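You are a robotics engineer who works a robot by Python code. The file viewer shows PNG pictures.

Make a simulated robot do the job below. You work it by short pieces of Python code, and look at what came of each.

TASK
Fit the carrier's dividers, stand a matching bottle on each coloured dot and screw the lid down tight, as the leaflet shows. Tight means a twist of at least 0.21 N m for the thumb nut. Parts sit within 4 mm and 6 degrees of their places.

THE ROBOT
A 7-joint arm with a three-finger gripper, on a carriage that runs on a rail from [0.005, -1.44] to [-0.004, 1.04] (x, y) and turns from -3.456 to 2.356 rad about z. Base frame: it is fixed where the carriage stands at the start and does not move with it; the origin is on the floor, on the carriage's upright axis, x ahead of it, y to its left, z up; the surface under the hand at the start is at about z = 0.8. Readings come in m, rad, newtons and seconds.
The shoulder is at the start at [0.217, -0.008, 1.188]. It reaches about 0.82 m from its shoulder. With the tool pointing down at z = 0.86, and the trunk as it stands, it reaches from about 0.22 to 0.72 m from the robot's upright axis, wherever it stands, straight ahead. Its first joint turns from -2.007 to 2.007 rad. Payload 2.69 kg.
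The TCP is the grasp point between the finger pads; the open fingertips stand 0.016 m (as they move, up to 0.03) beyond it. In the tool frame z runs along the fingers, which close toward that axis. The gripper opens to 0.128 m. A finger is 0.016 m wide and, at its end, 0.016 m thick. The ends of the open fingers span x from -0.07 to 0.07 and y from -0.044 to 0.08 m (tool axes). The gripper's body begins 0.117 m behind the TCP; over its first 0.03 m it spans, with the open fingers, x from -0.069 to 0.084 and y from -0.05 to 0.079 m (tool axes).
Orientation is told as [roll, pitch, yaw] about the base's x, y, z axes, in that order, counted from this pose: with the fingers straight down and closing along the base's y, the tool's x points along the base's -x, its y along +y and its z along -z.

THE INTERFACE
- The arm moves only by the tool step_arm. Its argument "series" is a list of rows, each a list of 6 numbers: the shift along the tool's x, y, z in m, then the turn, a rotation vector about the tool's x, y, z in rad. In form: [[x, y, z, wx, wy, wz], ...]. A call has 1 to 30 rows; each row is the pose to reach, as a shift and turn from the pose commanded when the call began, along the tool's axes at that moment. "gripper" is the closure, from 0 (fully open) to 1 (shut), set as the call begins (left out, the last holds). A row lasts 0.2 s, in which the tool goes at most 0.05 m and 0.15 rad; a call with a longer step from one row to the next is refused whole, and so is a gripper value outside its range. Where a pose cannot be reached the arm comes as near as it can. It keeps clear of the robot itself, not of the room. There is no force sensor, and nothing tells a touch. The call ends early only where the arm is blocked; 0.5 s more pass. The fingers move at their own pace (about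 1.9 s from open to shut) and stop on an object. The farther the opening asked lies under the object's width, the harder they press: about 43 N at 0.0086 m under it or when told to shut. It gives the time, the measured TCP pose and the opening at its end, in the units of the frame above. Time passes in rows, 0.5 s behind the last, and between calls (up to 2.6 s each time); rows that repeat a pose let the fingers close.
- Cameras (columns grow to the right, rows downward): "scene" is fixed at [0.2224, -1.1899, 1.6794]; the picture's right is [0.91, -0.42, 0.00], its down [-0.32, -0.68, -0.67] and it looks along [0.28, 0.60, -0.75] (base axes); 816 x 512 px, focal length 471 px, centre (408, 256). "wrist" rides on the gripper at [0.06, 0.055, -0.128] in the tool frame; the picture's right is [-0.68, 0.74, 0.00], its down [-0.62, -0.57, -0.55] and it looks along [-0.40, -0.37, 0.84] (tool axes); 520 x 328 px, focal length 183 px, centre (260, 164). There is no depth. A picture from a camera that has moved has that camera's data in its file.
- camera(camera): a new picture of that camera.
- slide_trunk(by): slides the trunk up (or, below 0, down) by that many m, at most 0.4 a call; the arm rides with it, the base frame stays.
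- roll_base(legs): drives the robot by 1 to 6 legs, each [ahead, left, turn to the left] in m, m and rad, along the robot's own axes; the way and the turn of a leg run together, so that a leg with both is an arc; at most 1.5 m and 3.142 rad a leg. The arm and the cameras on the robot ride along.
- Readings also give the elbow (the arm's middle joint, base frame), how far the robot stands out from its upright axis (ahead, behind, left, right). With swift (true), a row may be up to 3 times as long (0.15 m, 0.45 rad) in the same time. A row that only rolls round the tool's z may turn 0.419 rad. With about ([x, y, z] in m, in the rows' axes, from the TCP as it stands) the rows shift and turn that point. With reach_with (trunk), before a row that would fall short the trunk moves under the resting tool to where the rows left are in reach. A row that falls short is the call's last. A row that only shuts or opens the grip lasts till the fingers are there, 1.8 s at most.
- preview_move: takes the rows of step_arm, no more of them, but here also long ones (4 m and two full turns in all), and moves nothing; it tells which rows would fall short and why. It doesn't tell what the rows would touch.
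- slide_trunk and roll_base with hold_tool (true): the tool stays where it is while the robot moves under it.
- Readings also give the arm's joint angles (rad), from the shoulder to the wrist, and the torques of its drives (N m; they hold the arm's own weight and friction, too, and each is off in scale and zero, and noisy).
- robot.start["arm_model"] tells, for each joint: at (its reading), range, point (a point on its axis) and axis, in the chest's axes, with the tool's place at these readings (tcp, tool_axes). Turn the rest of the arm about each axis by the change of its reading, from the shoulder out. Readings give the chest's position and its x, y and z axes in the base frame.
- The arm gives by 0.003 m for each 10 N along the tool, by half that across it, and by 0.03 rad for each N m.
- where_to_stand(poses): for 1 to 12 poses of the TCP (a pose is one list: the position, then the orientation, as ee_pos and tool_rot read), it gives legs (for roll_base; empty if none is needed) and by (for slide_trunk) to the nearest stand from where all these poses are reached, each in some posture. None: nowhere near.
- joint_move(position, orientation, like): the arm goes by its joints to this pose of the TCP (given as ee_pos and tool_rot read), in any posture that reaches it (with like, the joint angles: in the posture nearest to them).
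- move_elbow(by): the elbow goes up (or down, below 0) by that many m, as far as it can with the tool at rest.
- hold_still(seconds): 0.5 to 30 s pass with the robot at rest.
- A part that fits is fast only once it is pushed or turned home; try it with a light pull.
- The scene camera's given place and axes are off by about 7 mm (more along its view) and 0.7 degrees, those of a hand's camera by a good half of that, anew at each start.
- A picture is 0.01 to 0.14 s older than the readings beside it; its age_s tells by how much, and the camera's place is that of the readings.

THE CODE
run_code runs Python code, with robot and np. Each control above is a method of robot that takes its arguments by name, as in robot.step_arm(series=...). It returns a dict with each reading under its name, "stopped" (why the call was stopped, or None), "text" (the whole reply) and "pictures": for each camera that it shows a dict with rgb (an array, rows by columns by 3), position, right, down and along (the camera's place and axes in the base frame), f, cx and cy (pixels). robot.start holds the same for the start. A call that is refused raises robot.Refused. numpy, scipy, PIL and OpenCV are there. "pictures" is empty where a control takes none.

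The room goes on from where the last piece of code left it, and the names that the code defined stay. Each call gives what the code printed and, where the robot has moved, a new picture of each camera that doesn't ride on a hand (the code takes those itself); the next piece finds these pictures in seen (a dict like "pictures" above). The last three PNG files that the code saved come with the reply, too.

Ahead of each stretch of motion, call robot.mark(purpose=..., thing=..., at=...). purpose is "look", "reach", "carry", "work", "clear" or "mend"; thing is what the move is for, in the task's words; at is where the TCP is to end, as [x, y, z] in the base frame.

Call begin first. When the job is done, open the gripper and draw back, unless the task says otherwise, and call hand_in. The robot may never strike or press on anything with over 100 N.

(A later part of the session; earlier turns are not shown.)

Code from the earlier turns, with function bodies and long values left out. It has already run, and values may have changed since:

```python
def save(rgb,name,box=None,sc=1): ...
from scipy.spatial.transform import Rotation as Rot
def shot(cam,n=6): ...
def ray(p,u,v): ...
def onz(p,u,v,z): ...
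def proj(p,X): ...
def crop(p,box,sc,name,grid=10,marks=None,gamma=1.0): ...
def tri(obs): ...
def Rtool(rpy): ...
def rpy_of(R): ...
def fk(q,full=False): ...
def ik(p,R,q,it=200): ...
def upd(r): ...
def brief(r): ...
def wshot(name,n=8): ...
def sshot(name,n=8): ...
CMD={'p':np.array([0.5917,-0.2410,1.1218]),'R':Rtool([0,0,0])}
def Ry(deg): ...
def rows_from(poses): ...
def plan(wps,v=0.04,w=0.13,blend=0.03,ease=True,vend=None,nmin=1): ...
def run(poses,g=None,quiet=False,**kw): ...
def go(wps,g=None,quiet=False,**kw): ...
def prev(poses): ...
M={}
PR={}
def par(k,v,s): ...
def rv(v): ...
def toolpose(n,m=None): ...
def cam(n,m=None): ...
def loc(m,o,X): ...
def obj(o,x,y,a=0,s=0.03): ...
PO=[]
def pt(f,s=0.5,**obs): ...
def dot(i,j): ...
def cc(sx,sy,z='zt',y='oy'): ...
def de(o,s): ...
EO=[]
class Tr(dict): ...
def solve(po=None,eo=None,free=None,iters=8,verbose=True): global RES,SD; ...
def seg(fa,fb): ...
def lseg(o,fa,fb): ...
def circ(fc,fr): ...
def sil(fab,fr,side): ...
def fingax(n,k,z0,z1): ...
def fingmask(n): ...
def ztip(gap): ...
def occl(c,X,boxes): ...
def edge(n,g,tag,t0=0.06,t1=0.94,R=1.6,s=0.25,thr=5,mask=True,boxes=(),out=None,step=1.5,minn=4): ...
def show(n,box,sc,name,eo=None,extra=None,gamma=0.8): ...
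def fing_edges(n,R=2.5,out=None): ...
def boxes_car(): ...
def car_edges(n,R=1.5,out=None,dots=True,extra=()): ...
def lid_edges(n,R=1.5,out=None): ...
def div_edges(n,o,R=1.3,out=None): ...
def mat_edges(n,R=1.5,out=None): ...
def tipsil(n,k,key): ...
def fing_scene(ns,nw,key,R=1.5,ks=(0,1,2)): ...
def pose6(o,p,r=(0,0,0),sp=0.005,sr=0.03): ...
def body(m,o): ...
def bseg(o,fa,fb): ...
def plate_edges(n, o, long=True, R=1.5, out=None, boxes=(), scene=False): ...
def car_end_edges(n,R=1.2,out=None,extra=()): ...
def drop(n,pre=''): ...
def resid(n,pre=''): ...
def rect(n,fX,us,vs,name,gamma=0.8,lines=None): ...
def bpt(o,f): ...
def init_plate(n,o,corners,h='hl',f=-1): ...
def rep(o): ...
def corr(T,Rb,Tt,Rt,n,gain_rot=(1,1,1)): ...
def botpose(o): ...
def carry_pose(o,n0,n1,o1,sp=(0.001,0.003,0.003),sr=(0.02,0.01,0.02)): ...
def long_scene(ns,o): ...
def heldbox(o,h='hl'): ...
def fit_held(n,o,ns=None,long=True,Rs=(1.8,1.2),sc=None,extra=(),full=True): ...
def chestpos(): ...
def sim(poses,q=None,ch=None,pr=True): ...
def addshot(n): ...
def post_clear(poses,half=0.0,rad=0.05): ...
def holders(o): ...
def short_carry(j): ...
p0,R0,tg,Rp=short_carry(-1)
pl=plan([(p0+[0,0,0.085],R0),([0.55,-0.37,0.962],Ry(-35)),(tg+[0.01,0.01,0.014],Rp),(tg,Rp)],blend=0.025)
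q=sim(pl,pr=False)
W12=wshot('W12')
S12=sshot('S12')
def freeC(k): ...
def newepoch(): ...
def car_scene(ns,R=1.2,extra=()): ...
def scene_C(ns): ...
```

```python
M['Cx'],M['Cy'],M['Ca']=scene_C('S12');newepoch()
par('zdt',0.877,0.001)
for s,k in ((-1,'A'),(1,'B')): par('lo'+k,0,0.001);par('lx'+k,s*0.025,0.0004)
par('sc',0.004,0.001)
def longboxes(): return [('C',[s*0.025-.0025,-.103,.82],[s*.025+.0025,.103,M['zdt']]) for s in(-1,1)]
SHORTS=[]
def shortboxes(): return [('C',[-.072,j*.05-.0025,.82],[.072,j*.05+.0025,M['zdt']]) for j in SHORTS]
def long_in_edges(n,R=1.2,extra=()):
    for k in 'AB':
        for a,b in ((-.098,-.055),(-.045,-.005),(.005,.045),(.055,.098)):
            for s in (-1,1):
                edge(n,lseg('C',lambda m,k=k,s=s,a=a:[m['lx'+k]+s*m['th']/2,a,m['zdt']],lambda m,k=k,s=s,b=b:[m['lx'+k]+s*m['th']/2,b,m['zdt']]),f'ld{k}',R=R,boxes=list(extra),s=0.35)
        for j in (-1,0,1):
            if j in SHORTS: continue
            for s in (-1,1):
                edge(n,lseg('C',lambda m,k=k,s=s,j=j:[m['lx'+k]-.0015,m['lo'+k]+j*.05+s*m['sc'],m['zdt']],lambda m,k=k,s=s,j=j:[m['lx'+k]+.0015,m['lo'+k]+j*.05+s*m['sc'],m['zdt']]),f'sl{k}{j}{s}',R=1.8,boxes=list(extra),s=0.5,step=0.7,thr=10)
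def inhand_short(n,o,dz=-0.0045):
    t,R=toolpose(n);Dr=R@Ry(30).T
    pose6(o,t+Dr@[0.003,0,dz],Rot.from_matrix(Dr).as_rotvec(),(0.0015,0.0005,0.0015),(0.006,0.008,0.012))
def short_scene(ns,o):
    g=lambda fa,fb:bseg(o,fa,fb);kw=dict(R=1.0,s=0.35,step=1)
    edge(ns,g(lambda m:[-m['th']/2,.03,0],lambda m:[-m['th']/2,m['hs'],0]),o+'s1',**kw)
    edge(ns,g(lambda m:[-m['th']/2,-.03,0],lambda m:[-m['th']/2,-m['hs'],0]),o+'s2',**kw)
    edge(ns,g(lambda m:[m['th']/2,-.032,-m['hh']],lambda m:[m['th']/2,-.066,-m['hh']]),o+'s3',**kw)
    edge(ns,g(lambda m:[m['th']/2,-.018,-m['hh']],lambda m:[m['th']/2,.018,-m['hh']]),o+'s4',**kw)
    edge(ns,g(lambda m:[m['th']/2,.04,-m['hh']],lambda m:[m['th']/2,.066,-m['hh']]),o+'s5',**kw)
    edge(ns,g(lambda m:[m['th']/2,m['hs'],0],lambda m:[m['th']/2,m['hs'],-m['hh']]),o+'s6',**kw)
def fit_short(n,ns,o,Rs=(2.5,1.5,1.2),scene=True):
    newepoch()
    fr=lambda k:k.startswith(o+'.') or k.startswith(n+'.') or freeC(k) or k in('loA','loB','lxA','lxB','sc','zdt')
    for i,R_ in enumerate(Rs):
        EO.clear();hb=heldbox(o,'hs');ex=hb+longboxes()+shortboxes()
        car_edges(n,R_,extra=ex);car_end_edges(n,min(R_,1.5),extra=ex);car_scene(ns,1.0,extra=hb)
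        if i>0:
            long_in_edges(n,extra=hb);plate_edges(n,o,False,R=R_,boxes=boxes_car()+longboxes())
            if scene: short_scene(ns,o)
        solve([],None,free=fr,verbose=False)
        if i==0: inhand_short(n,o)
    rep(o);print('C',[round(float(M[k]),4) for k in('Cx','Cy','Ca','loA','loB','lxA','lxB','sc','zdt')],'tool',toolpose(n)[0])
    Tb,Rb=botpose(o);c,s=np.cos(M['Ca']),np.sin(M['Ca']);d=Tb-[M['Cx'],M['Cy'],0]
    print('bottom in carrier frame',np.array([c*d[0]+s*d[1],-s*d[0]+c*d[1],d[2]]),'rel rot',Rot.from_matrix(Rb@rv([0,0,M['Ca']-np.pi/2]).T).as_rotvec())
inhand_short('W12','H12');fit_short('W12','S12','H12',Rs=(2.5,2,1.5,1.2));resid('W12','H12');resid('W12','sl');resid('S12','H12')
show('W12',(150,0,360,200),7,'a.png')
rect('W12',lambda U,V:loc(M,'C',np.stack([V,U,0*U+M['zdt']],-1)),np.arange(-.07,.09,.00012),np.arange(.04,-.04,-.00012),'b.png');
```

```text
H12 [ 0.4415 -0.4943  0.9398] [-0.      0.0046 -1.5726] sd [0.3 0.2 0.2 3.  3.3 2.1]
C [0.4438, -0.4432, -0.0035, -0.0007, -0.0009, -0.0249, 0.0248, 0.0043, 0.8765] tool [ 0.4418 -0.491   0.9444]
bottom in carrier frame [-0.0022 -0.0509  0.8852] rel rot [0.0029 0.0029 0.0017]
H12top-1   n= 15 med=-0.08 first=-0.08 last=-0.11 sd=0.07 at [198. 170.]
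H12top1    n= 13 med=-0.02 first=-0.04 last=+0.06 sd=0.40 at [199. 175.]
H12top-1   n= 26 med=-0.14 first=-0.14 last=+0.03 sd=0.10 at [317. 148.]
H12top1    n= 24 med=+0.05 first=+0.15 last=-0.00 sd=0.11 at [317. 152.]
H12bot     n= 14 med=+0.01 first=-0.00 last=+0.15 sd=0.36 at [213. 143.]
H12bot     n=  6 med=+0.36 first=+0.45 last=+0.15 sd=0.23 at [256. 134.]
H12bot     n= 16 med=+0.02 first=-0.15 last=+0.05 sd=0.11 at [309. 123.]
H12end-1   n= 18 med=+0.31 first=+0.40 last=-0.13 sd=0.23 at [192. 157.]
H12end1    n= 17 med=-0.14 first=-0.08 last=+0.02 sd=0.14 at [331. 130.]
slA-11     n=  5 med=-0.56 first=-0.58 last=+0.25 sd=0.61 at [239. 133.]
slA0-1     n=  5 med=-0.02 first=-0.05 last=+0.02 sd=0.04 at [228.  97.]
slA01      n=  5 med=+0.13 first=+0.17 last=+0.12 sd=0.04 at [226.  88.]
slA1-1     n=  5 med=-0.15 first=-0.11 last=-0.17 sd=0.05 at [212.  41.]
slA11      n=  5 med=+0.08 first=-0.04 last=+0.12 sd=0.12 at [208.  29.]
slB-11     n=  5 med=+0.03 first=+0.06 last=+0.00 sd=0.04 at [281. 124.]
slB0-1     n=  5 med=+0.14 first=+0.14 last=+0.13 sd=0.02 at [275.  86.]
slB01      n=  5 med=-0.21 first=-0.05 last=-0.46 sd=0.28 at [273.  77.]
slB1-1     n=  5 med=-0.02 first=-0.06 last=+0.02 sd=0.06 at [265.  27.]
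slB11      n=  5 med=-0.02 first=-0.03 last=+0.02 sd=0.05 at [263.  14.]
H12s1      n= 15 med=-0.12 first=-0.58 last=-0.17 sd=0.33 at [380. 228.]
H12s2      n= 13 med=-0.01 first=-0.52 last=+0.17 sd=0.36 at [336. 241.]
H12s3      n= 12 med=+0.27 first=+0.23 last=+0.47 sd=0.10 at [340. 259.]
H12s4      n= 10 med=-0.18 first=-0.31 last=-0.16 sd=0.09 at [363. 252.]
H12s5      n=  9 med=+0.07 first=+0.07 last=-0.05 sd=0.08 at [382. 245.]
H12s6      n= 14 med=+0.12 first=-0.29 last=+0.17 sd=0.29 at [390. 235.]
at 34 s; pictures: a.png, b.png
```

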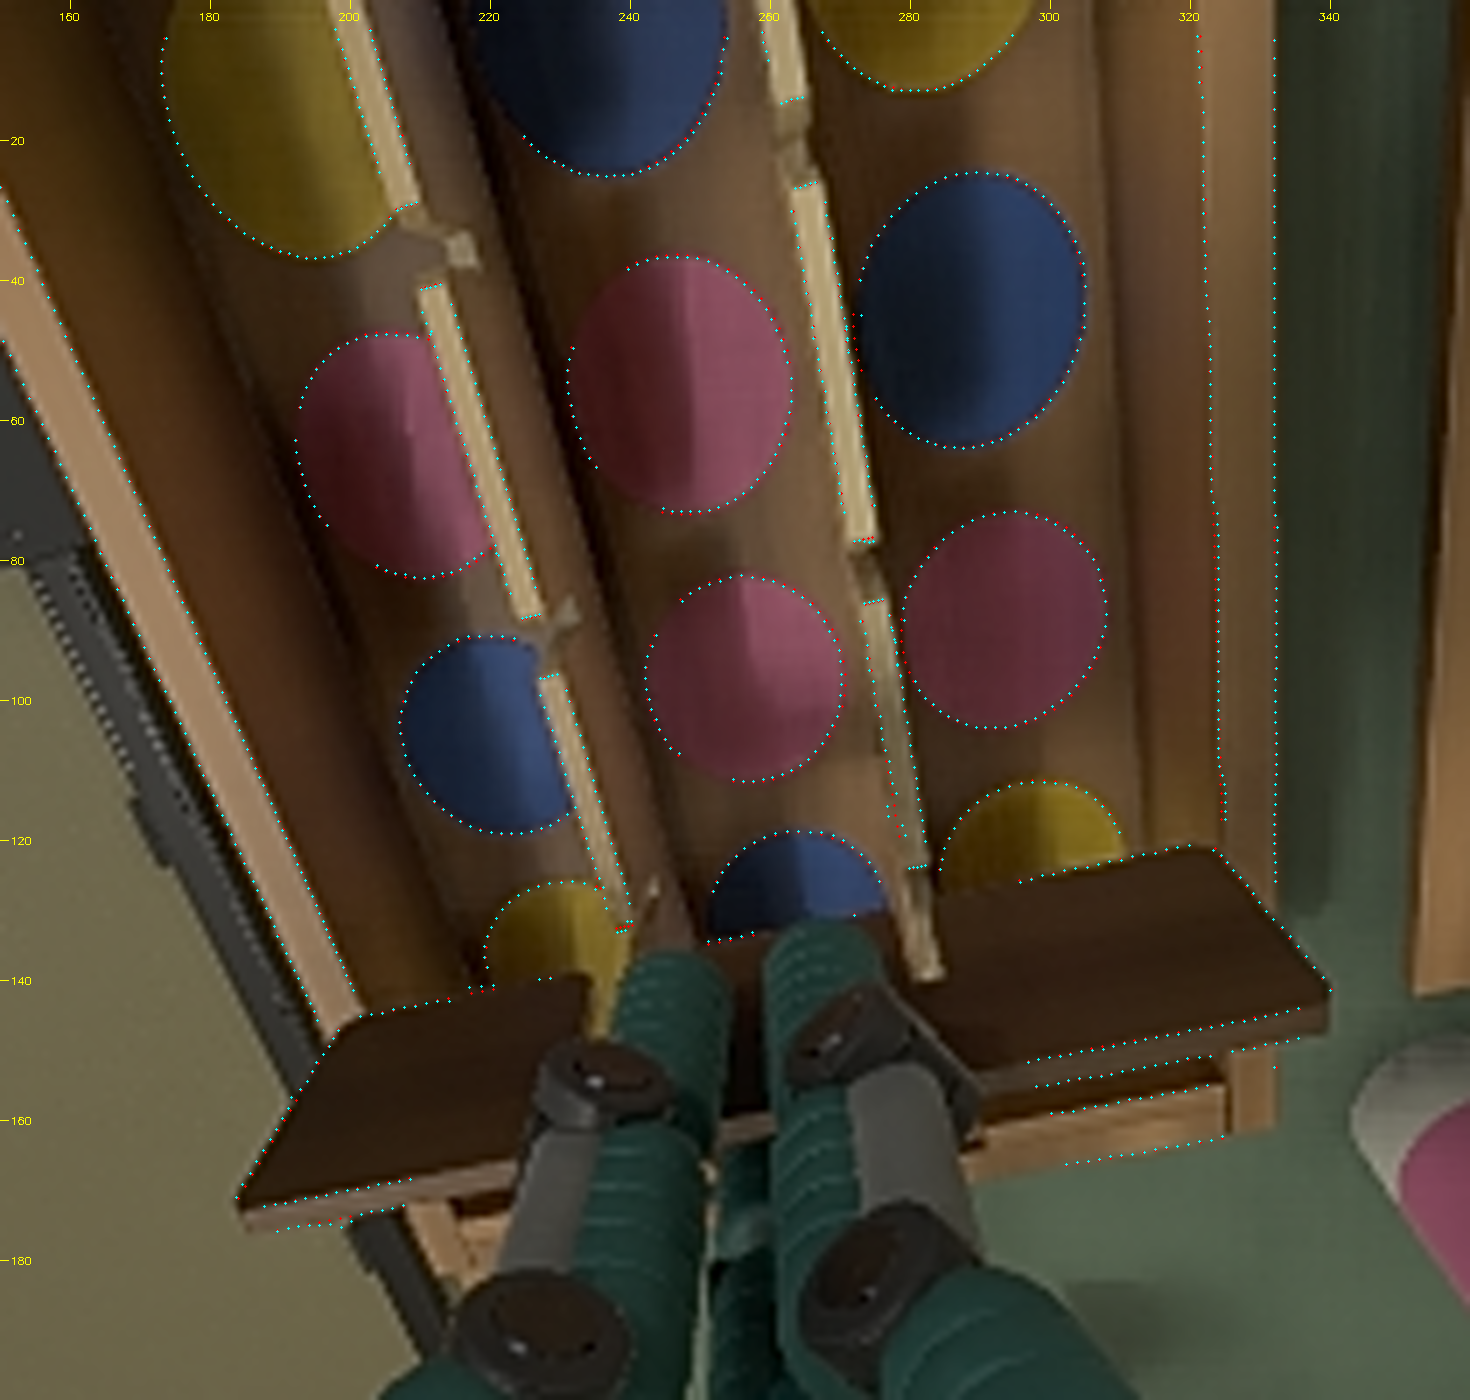

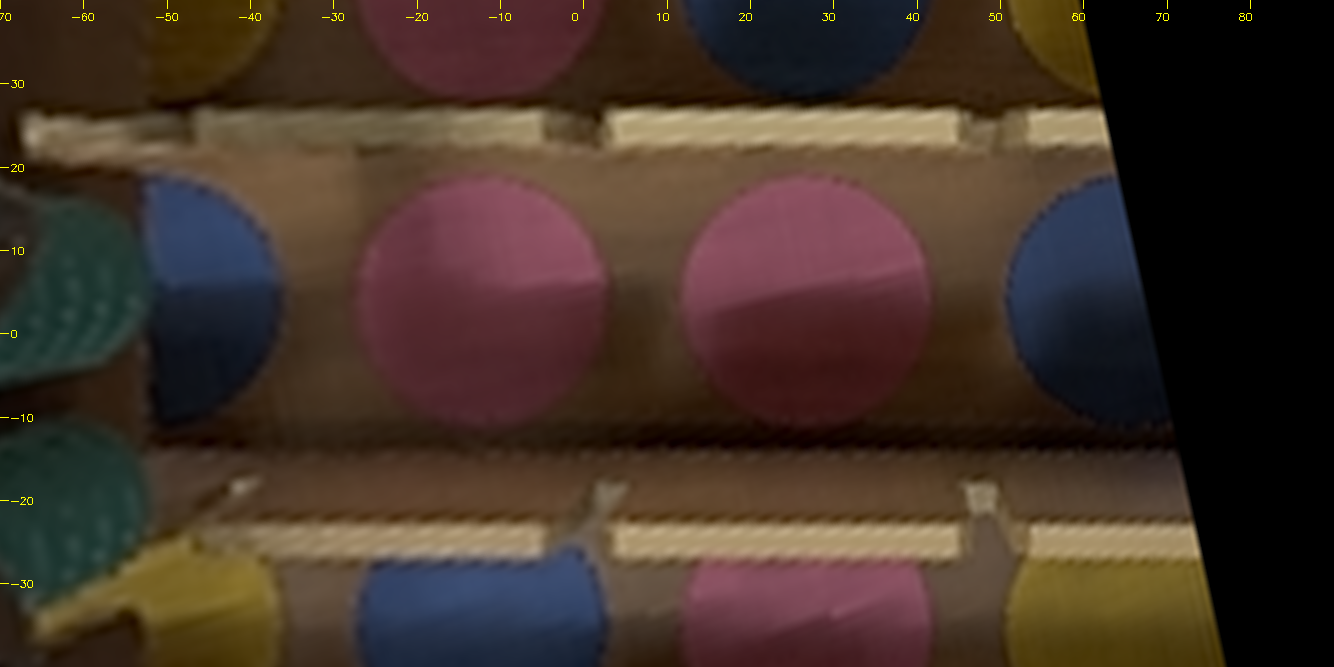

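```python
def insert_short(n,o,j,gain=(0.5,0.5,0.8)):
    Tb,Rb=botpose(o);tg=loc(M,'C',[0,j*0.05+(M['loA']+M['loB'])/2,M['zt']+0.003])
    pn,Rn=corr(Tb,Rb,tg,rv([0,0,M['Ca']-np.pi/2+(M['loB']-M['loA'])/0.05*0.5]),n,gain);print('corr',pn-CMD['p'],rpy_of(Rn))
    depth=tg[2]-(M['zdt']-M['hh'])
    r=run([(pn+[0,0,-d],Rn) for d in (0,0.001,0.005,0.011)])
    if r['ee_pos'][2]-CMD['p'][2]>0.003: print('blocked?');return False
    r=run([(pn+[0,0,-d],Rn) for d in (0.019,0.027,0.036)])
    if r['ee_pos'][2]-CMD['p'][2]>0.003: print('blocked?');return False
    r=run([(pn+[0,0,-d],Rn) for d in (0.046,0.055,depth+0.001,depth+0.0035)])
    return True
ok=insert_short('W12','H12',-1)
W13=wshot('W13');addshot('W13');S13=sshot('S13')
fit_short('W13','S13','H13',scene=False) if (inhand_short('W13','H13') or True) else 0
show('W13',(130,0,400,230),6,'a.png');crop(S13,(295,170,420,315),7,'b.png',10,gamma=0.75)
```

```text
corr [ 0.0022  0.0002 -0.0042] [ 0.0005 -0.002  -1.0459]
t 35.6 pos [ 0.4444 -0.4904  0.9286] rot [-0.004 -0.004 -1.048] gap 0.0083 stop None
  q [ 0.337  0.401  0.654  2.121 -0.117  0.421  0.209] tau [  0.15   0.42 -13.83  -3.44   0.18   0.04  -0.02] base [0.0034, -0.2185, 0.001] chest [0.0001, -0.2212, 1.2078]
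  err mm [ 0.1 -0.3 -1.2] mrad [-4.   2.9 -2.1]
t 36.5 pos [ 0.4447 -0.4899  0.9046] rot [-0.004 -0.004 -1.048] gap 0.0083 stop None
  q [ 0.33   0.412  0.733  2.114 -0.101  0.337  0.232] tau [  0.38   0.82 -14.61  -3.33   0.44  -0.09  -0.12] base [0.0034, -0.2185, 0.001] chest [0.0001, -0.2212, 1.2078]
  err mm [ 0.4  0.2 -0.2] mrad [-4.   2.9 -2.1]
t 37.5 pos [ 0.4439 -0.489   0.8811] rot [-0.004 -0.006 -1.048] gap 0.0083 stop None
  q [ 0.321  0.424  0.815  2.1   -0.089  0.258  0.258] tau [  0.9    1.07 -10.41  -1.93   0.22  -0.13  -0.05] base [0.0034, -0.2185, 0.001] chest [0.0, -0.221, 1.2076]
  err mm [-0.4  1.1  2.9] mrad [-5.7  1.9 -2.1]
H13 [ 0.4441 -0.4923  0.8768] [-0.0023 -0.0006 -1.5727] sd [0.4 0.3 0.3 4.  5.2 3.4]
C [0.4439, -0.4431, -0.0038, -0.0001, 0.0001, -0.0251, 0.025, 0.0043, 0.876] tool [ 0.4444 -0.4894  0.8808]
bottom in carrier frame [ 0.0004 -0.0493  0.8222] rel rot [-0.0018  0.0011  0.0018]
at 38 s; pictures: scene, a.png, b.png
```

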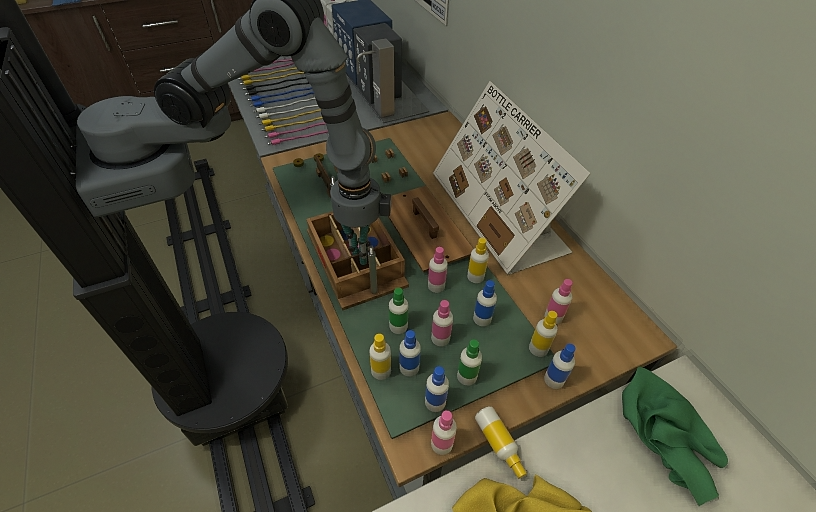

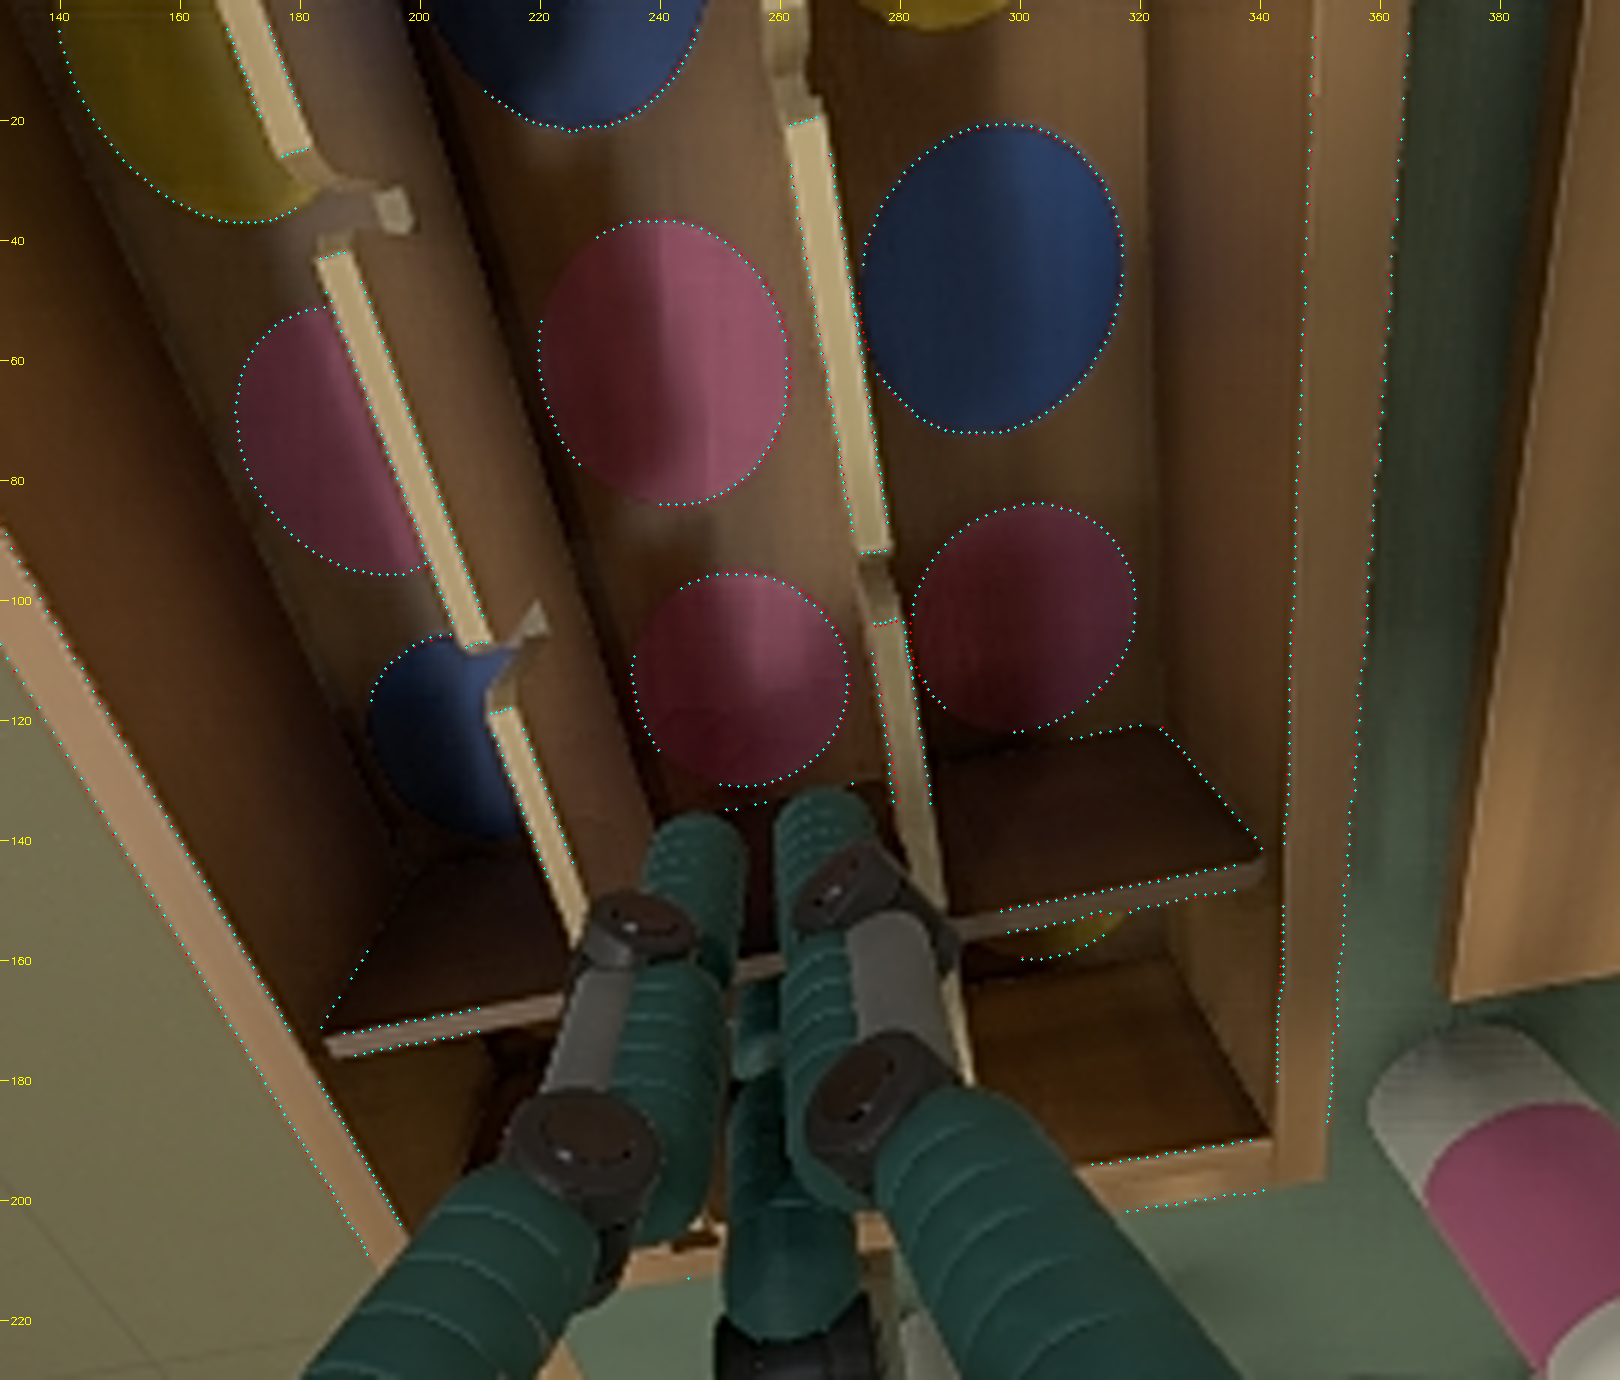

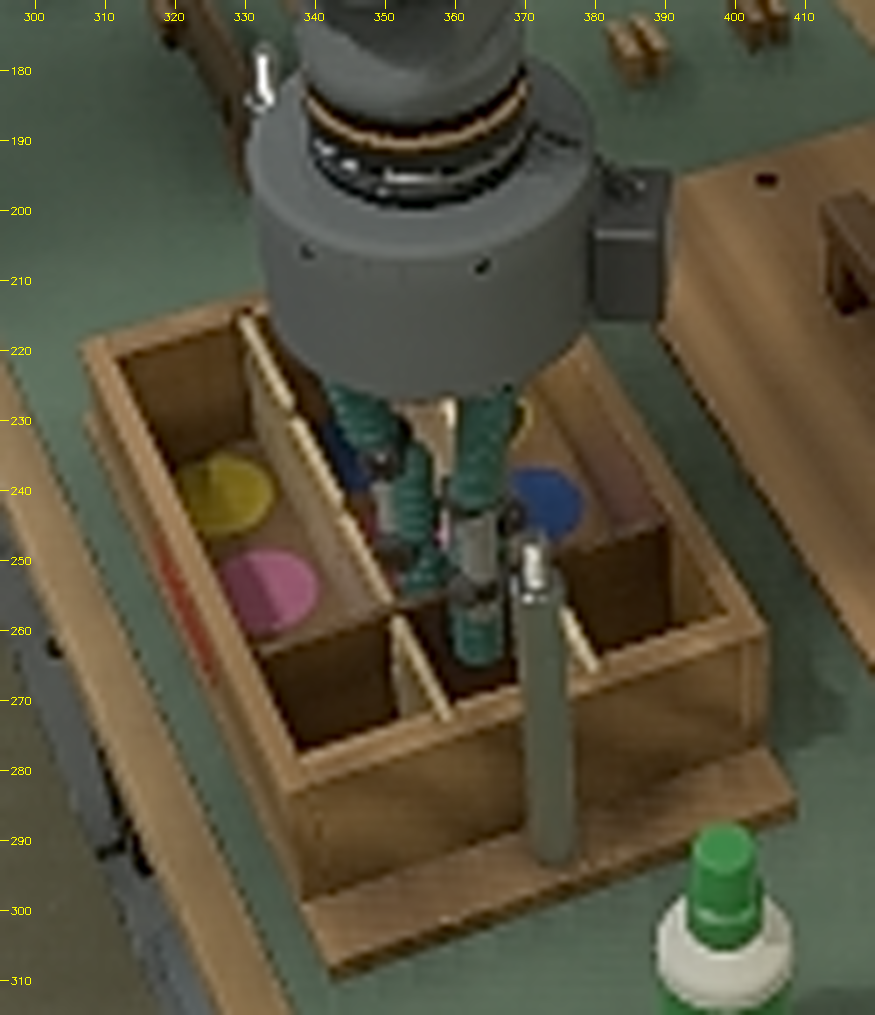

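```python
SHORTS.append(-1)
def gcl(gap): return 1-gap/0.1279
def release_short():
    p0=CMD['p'].copy();R0=CMD['R']
    robot.mark(purpose='clear',thing='short divider',at=[p0[0],p0[1],0.925])
    return run([(p0+[0,0.0003,0.003],R0),(p0+[0,0.0006,0.004],R0),(p0+[0,0.0006,0.012],R0),(p0+[0,0.0006,0.030],R0),(p0+[0,0.0006,0.050],R0)],g=gcl(0.0155))
def fetch_short(o,dx=-0.0008,dy=-0.0008):
    T=body(M,'H'+o)[0];Rg=Rtool([0.0,0,np.radians(30)+M[f'H{o}.w2']])
    tgt=np.array([T[0]-0.0032+dx,T[1]+dy,0.870]);p0=CMD['p'].copy()
    robot.mark(purpose='reach',thing='short divider',at=list(tgt))
    pl=plan([([0.53,-0.36,0.95],Ry(-20)),([0.53,-0.27,0.95],Ry(10)),([tgt[0],tgt[1],0.945],Rg),(tgt,Rg)],blend=0.03)
    pc=post_clear(pl,rad=0.05);print(pc);assert pc[1]>0.01
    return run(pl,g=0.68)
release_short()
fetch_short('S2')
W14=wshot('W14');addshot('W14');S14=sshot('S14')
def fit_pick(n,o,others=()):
    newepoch()
    for R_ in (2.2,1.3):
        EO.clear();mat_edges(n,R_);lid_edges(n,R_)
        for oo in (o,)+tuple(others): plate_edges(n,'H'+oo,False,R=R_,boxes=holders(oo))
        solve([],None,free=lambda k:k.startswith(n+'.') or any(k.startswith('H'+oo+'.') for oo in (o,)+tuple(others)),verbose=False)
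    rep('H'+o);d=body(M,'H'+o)[0]-toolpose(n)[0];print('plate-tool',d,'C',scene_C('S'+n[1:]));return d
for o in ('S1','S2'):
    T=body(M,'H'+o)[0];pose6('H'+o,[T[0],T[1],0.8635],(0,0,M[f'H{o}.w2']),sp=(0.0007,0.0007,0.0007),sr=(0.0005,0.006,0.005))
d=fit_pick('W14','S2',('S1',));rep('HS1');show('W14',(100,0,420,240),5,'c.png')
```

```text
t 38.9 pos [ 0.4432 -0.4883  0.9289] rot [ 0.003  0.    -1.046] gap 0.015 stop None
  q [ 0.339  0.403  0.656  2.128 -0.094  0.412  0.19 ] tau [  1.59  -0.25 -13.55  -4.34   0.22   0.06  -0.14] base [0.0034, -0.2185, 0.001] chest [0.0014, -0.2223, 1.2086]
  err mm [-1.1  1.2  0.7] mrad [ 3.  -1.1 -0.1]
[0.0632 0.0192]
t 42.8 pos [ 0.5165 -0.1436  0.8693] rot [ 0.    -0.001  0.527] gap 0.0413 stop None
  q [-0.103 -0.103  0.834  2.154 -0.051  0.176 -0.36 ] tau [  1.46  -0.09 -14.15  -2.07   0.37   0.    -0.12] base [0.0034, -0.2185, 0.001] chest [0.0016, -0.2224, 1.2086]
  err mm [-0.6 -0.3 -0.7] mrad [ 0.5 -0.9  1. ]
HS2 [ 0.5212 -0.1422  0.864 ] [0.     0.007  0.0023] sd [0.4 0.3 0.6 0.5 3.1 2. ]
plate-tool [ 0.0032  0.0007 -0.0056] C [ 0.4438 -0.443  -0.0022]
HS1 [ 0.466  -0.1429  0.8645] [-0.      0.0003  0.005 ] sd [0. 0. 0. 0. 0. 0.]
at 43 s; pictures: scene, c.png
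```

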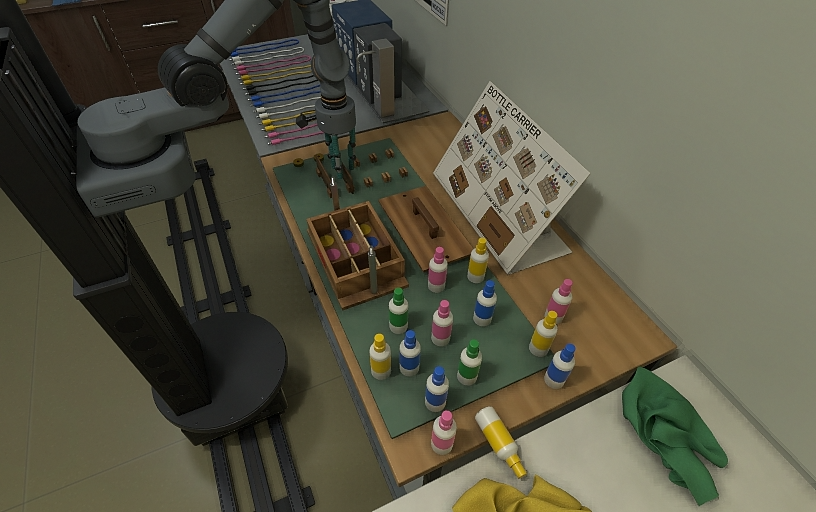

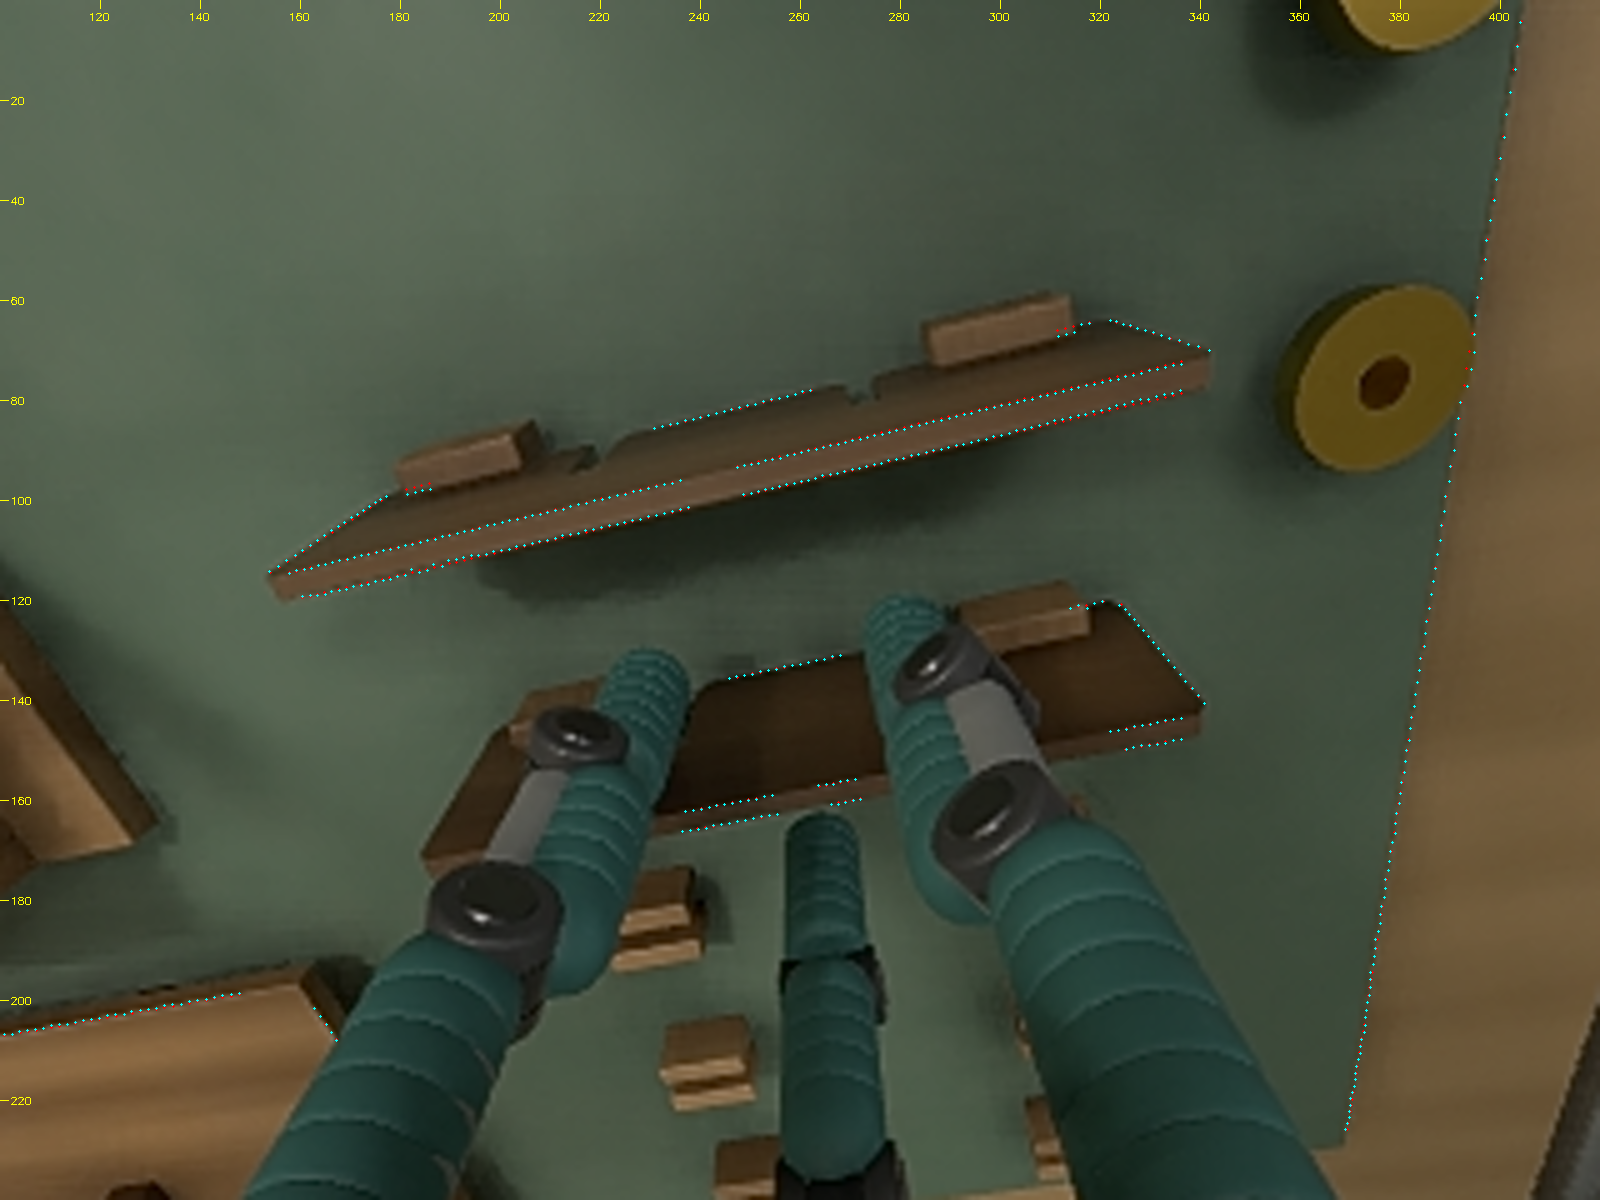

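```python
r=run([(CMD['p']+[0,0.0004,0],CMD['R'])]*4,g=1.0,quiet=True);print(r['finger_gap'])
p0,R0,tg,Rp=short_carry(0);tg=tg+[0.0003,0.0,-0.002];Rp=Rtool([0.003,0.002,np.radians(-60)+M['Ca']+0.003])
pl=plan([(p0+[0,0,0.085],R0),([0.545,-0.35,0.962],Ry(-25)),(tg+[0.015,0.003,0.014],Rp),(tg,Rp)],blend=0.025)
pc=post_clear(pl,0.072,0.045);print(pc);assert pc.min()>0.012
r=run(pl)
W15=wshot('W15');addshot('W15');S15=sshot('S15')
inhand_short('W15','H15');fit_short('W15','S15','H15',Rs=(2.5,2,1.5,1.2));resid('W15','H15')
show('W15',(150,0,360,200),7,'a.png')
```

```text
0.0083
[0.0379 0.0405]
t 48.5 pos [ 0.4437 -0.4409  0.9425] rot [-0.003  0.001 -1.048] gap 0.0079 stop None
  q [ 0.25   0.407  0.567  2.238 -0.106  0.393  0.298] tau [  0.54   0.11 -12.17  -3.4    0.35   0.01   0.03] base [0.0034, -0.2185, 0.001] chest [0.0014, -0.2224, 1.2086]
  err mm [-0.5 -0.8 -0.5] mrad [-3.9  4.7 -0. ]
H15 [ 0.4456 -0.4438  0.9374] [ 0.0019  0.0138 -1.5762] sd [0.3 0.2 0.2 3.1 3.4 2.1]
C [0.4437, -0.4431, -0.0017, 0.0001, -0.0001, -0.025, 0.0246, 0.0041, 0.8764] tool [ 0.4449 -0.4404  0.9427]
bottom in carrier frame [ 0.0015 -0.0001  0.8828] rel rot [ 0.01    0.0076 -0.0037]
H15top-1   n= 15 med=-0.11 first=-0.12 last=-0.05 sd=0.07 at [199. 170.]
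H15top1    n= 13 med=-0.17 first=-0.36 last=-0.14 sd=0.28 at [200. 173.]
H15top-1   n= 27 med=-0.19 first=-0.19 last=+0.03 sd=0.10 at [316. 148.]
H15top1    n= 25 med=+0.07 first=+0.05 last=+0.42 sd=0.28 at [317. 152.]
H15bot     n= 17 med=+0.24 first=+0.02 last=+0.27 sd=0.20 at [216. 142.]
H15bot     n=  7 med=+0.04 first=+0.49 last=-0.18 sd=0.35 at [255. 134.]
H15bot     n= 18 med=-0.00 first=+0.05 last=+0.04 sd=0.16 at [307. 123.]
H15end-1   n= 18 med=+0.33 first=+0.56 last=+0.02 sd=0.24 at [193. 156.]
H15end1    n= 17 med=-0.09 first=-0.22 last=-0.09 sd=0.13 at [332. 130.]
at 49 s; pictures: scene, a.png
```

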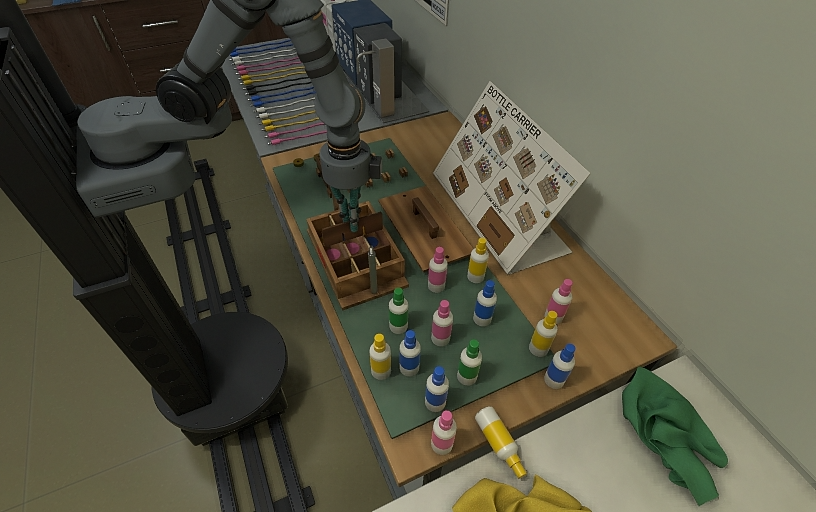

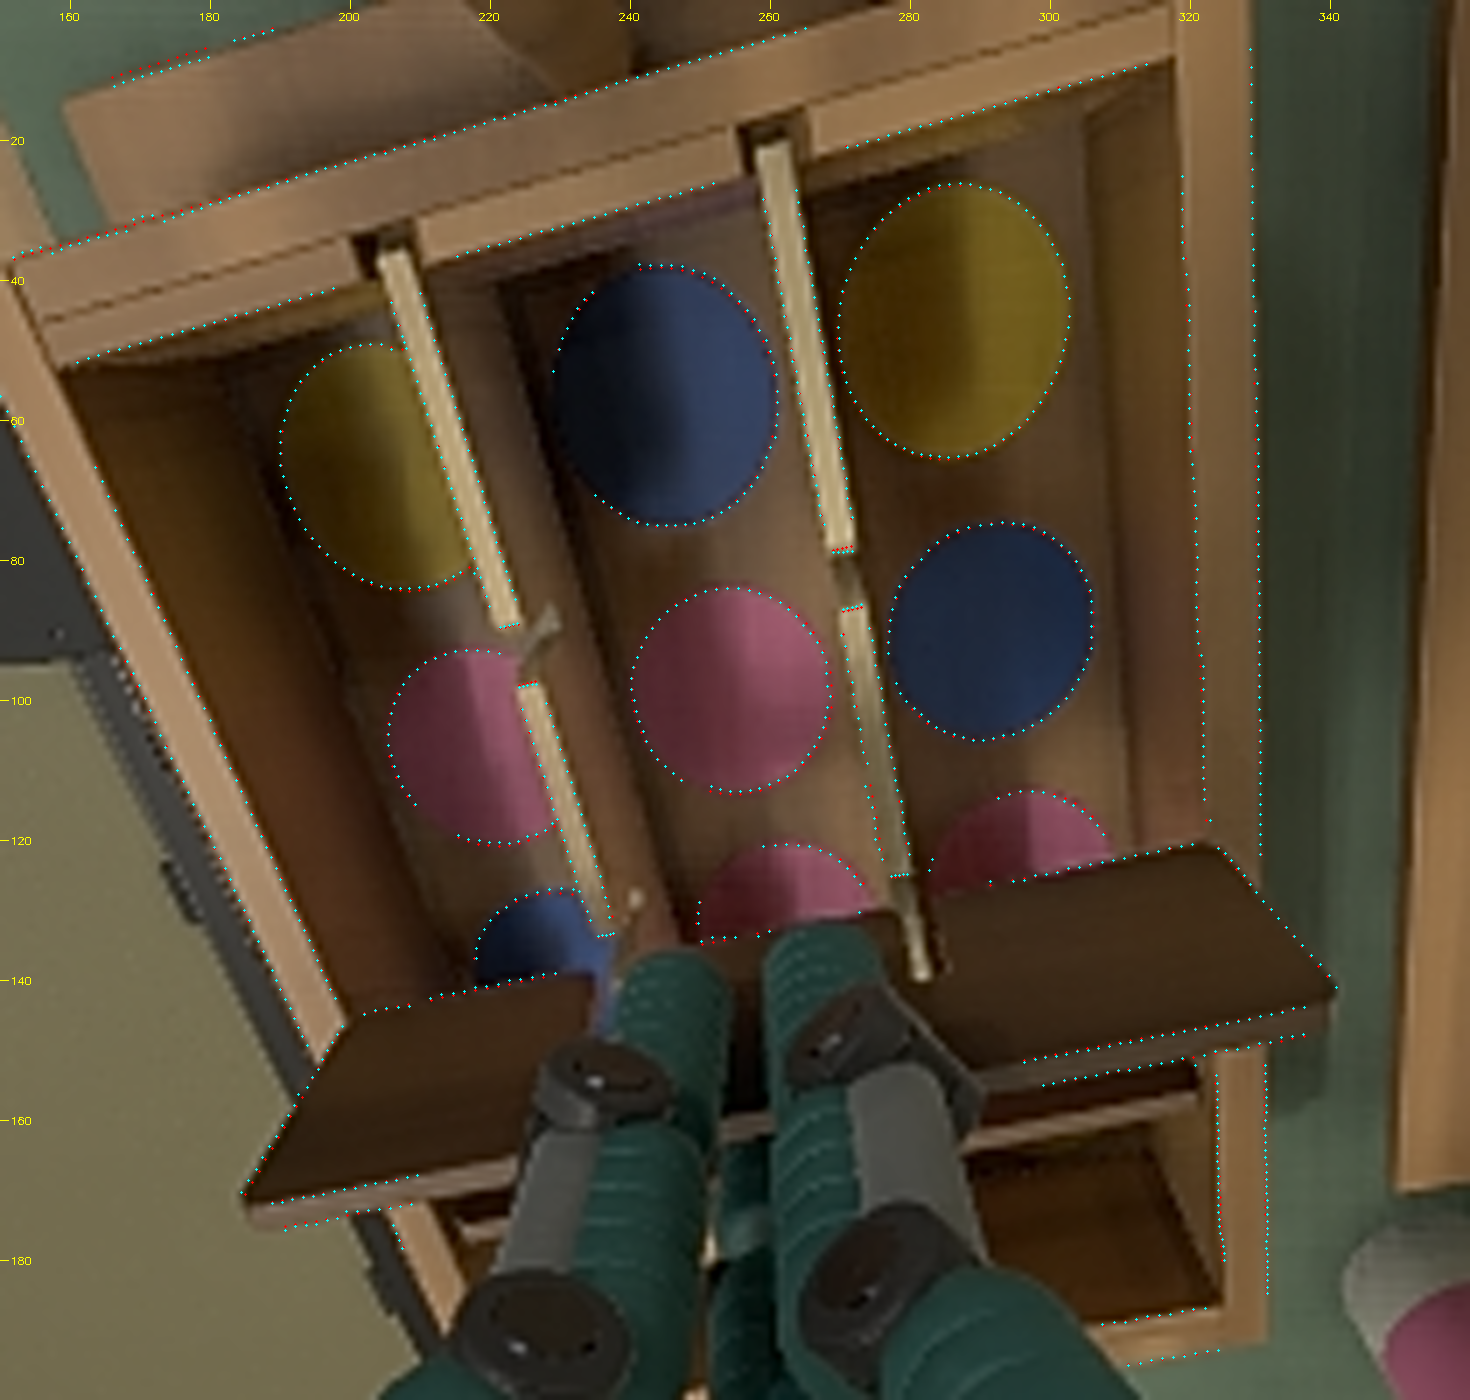

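```python
def insert_short(n,o,j,gain=(0.5,0.5,0.8),bias=(0,-0.0004,0)):
    Tb,Rb=botpose(o);tg=loc(M,'C',[0,j*0.05+(M['loA']+M['loB'])/2,M['zt']+0.003])+bias
    pn,Rn=corr(Tb,Rb,tg,rv([0,0,M['Ca']-np.pi/2+(M['loB']-M['loA'])/0.05*0.5]),n,gain);print('corr',pn-CMD['p'],rpy_of(Rn))
    depth=tg[2]-(M['zdt']-M['hh'])
    r=run([(pn+[0,0,-d],Rn) for d in (0,0.001,0.005,0.012)])
    if r['ee_pos'][2]-CMD['p'][2]>0.003: print('blocked?');return False
    r=run([(pn+[0,0,-d],Rn) for d in (0.021,0.029,0.037,0.047,0.055,depth+0.001,depth+0.0035)])
    return True
ok=insert_short('W15','H15',0)
W16=wshot('W16');addshot('W16');S16=sshot('S16')
inhand_short('W16','H16');fit_short('W16','S16','H16',scene=False)
show('W16',(130,0,400,230),5,'a.png')
```

```text
corr [-0.0017 -0.     -0.0018] [ 0.0038 -0.0042 -1.0468]
t 49.8 pos [ 0.4438 -0.4397  0.9295] rot [ 0.001 -0.007 -1.047] gap 0.0079 stop None
  q [ 0.244  0.419  0.607  2.253 -0.084  0.318  0.307] tau [  0.49   0.32 -12.87  -2.99   0.3   -0.02  -0.05] base [0.0034, -0.2185, 0.001] chest [0.0016, -0.2224, 1.2086]
  err mm [1.3 0.4 0.3] mrad [-3.8  1.  -0.2]
t 51.4 pos [ 0.4441 -0.4403  0.8814] rot [ 0.001 -0.007 -1.047] gap 0.0079 stop None
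  q [ 0.227  0.445  0.782  2.229 -0.059  0.147  0.361] tau [ 1.07  1.42 -9.89 -1.42  0.28  0.03 -0.12] base [0.0034, -0.2184, 0.001] chest [0.0003, -0.2219, 1.2085]
  err mm [ 1.6 -0.2  2.9] mrad [-3.8  1.  -0.2]
H16 [ 0.4438 -0.4426  0.8771] [ 0.0022 -0.0017 -1.5714] sd [0.4 0.3 0.3 3.9 5.1 3.3]
C [0.4438, -0.443, -0.0012, 0.0001, 0.0003, -0.025, 0.0245, 0.0043, 0.8768] tool [ 0.4434 -0.4397  0.8813]
bottom in carrier frame [0.0002 0.0005 0.8225] rel rot [ 0.0003 -0.0025  0.0006]
at 51 s; pictures: scene, a.png
```

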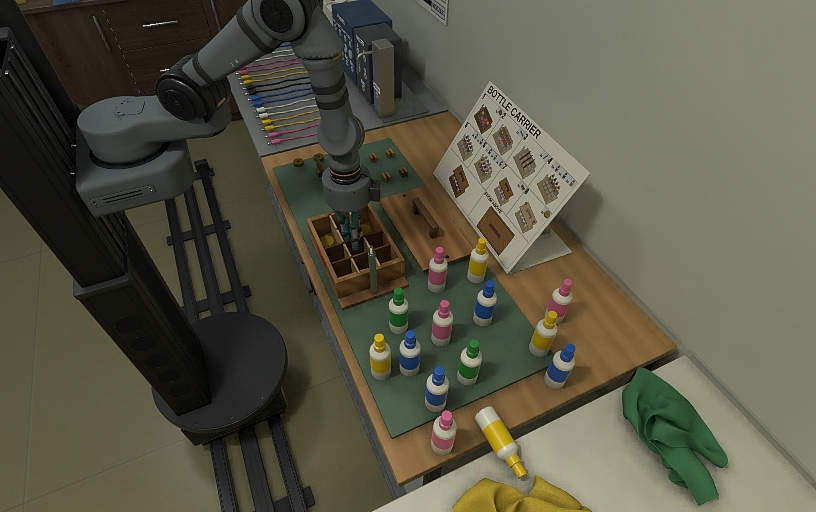

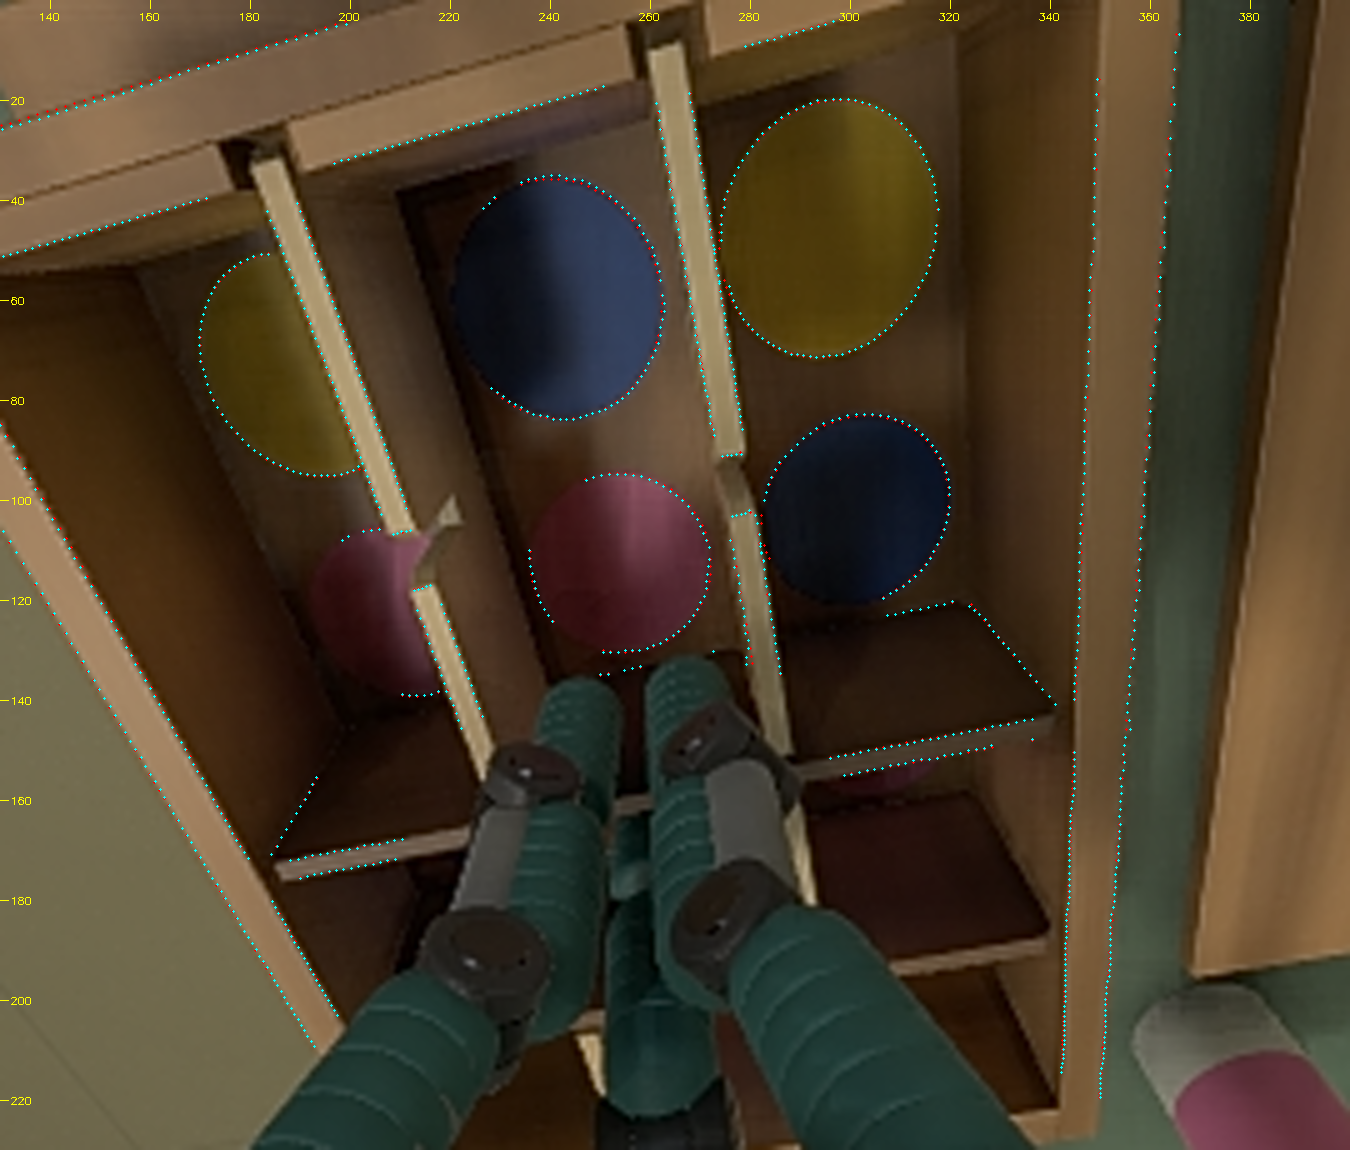

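```python
SHORTS.append(0)
release_short()
def fetch_short(o,dx=-0.0008,dy=-0.0003):
    T=body(M,'H'+o)[0];Rg=Rtool([0.0,0,np.radians(30)+M[f'H{o}.w2']])
    tgt=np.array([T[0]-0.0032+dx,T[1]+dy,0.870]);p0=CMD['p'].copy()
    robot.mark(purpose='reach',thing='short divider',at=list(tgt))
    pl=plan([([0.525,-0.37,0.95],Ry(-25)),([0.525,-0.28,0.95],Ry(5)),([tgt[0],tgt[1],0.945],Rg),(tgt,Rg)],blend=0.03)
    pc=post_clear(pl,rad=0.05);print(pc);assert pc[1]>0.01
    print(sim(pl,pr=False))
    return run(pl,g=0.68)
fetch_short('S1')
W17=wshot('W17');addshot('W17');S17=sshot('S17')
d=fit_pick('W17','S1');show('W17',(100,0,460,240),4,'c.png')
```

```text
t 52.9 pos [ 0.4413 -0.4392  0.928 ] rot [ 0.004 -0.004 -1.047] gap 0.015 stop None
  q [ 0.248  0.419  0.611  2.258 -0.072  0.311  0.295] tau [  1.36  -0.26 -13.14  -3.13   0.22   0.15  -0.12] base [0.0034, -0.2185, 0.001] chest [0.0018, -0.2207, 1.2086]
  err mm [-1.2  0.3 -0.5] mrad [ 0.3 -0.1 -0.2]
[0.0681 0.0241]
[-0.1392 -0.0863  0.7948  2.4006  0.0131 -0.0622 -0.2851]
t 56.9 pos [ 0.4617 -0.1434  0.8705] rot [0.002 0.003 0.529] gap 0.0411 stop None
  q [-0.138 -0.087  0.794  2.395 -0.009 -0.049 -0.269] tau [  0.08   0.6  -12.16  -1.11   0.2    0.02  -0.04] base [0.0034, -0.2185, 0.001] chest [0.0017, -0.2206, 1.2086]
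  err mm [-0.3 -0.2  0.5] mrad [0.2 3.6 0.4]
HS1 [ 0.466  -0.1426  0.864 ] [0.     0.0081 0.0062] sd [0.4 0.3 0.6 0.5 3.1 2. ]
plate-tool [ 0.0037  0.0004 -0.0059] C [ 0.4438 -0.4429 -0.0018]
at 57 s; pictures: scene, c.png
```

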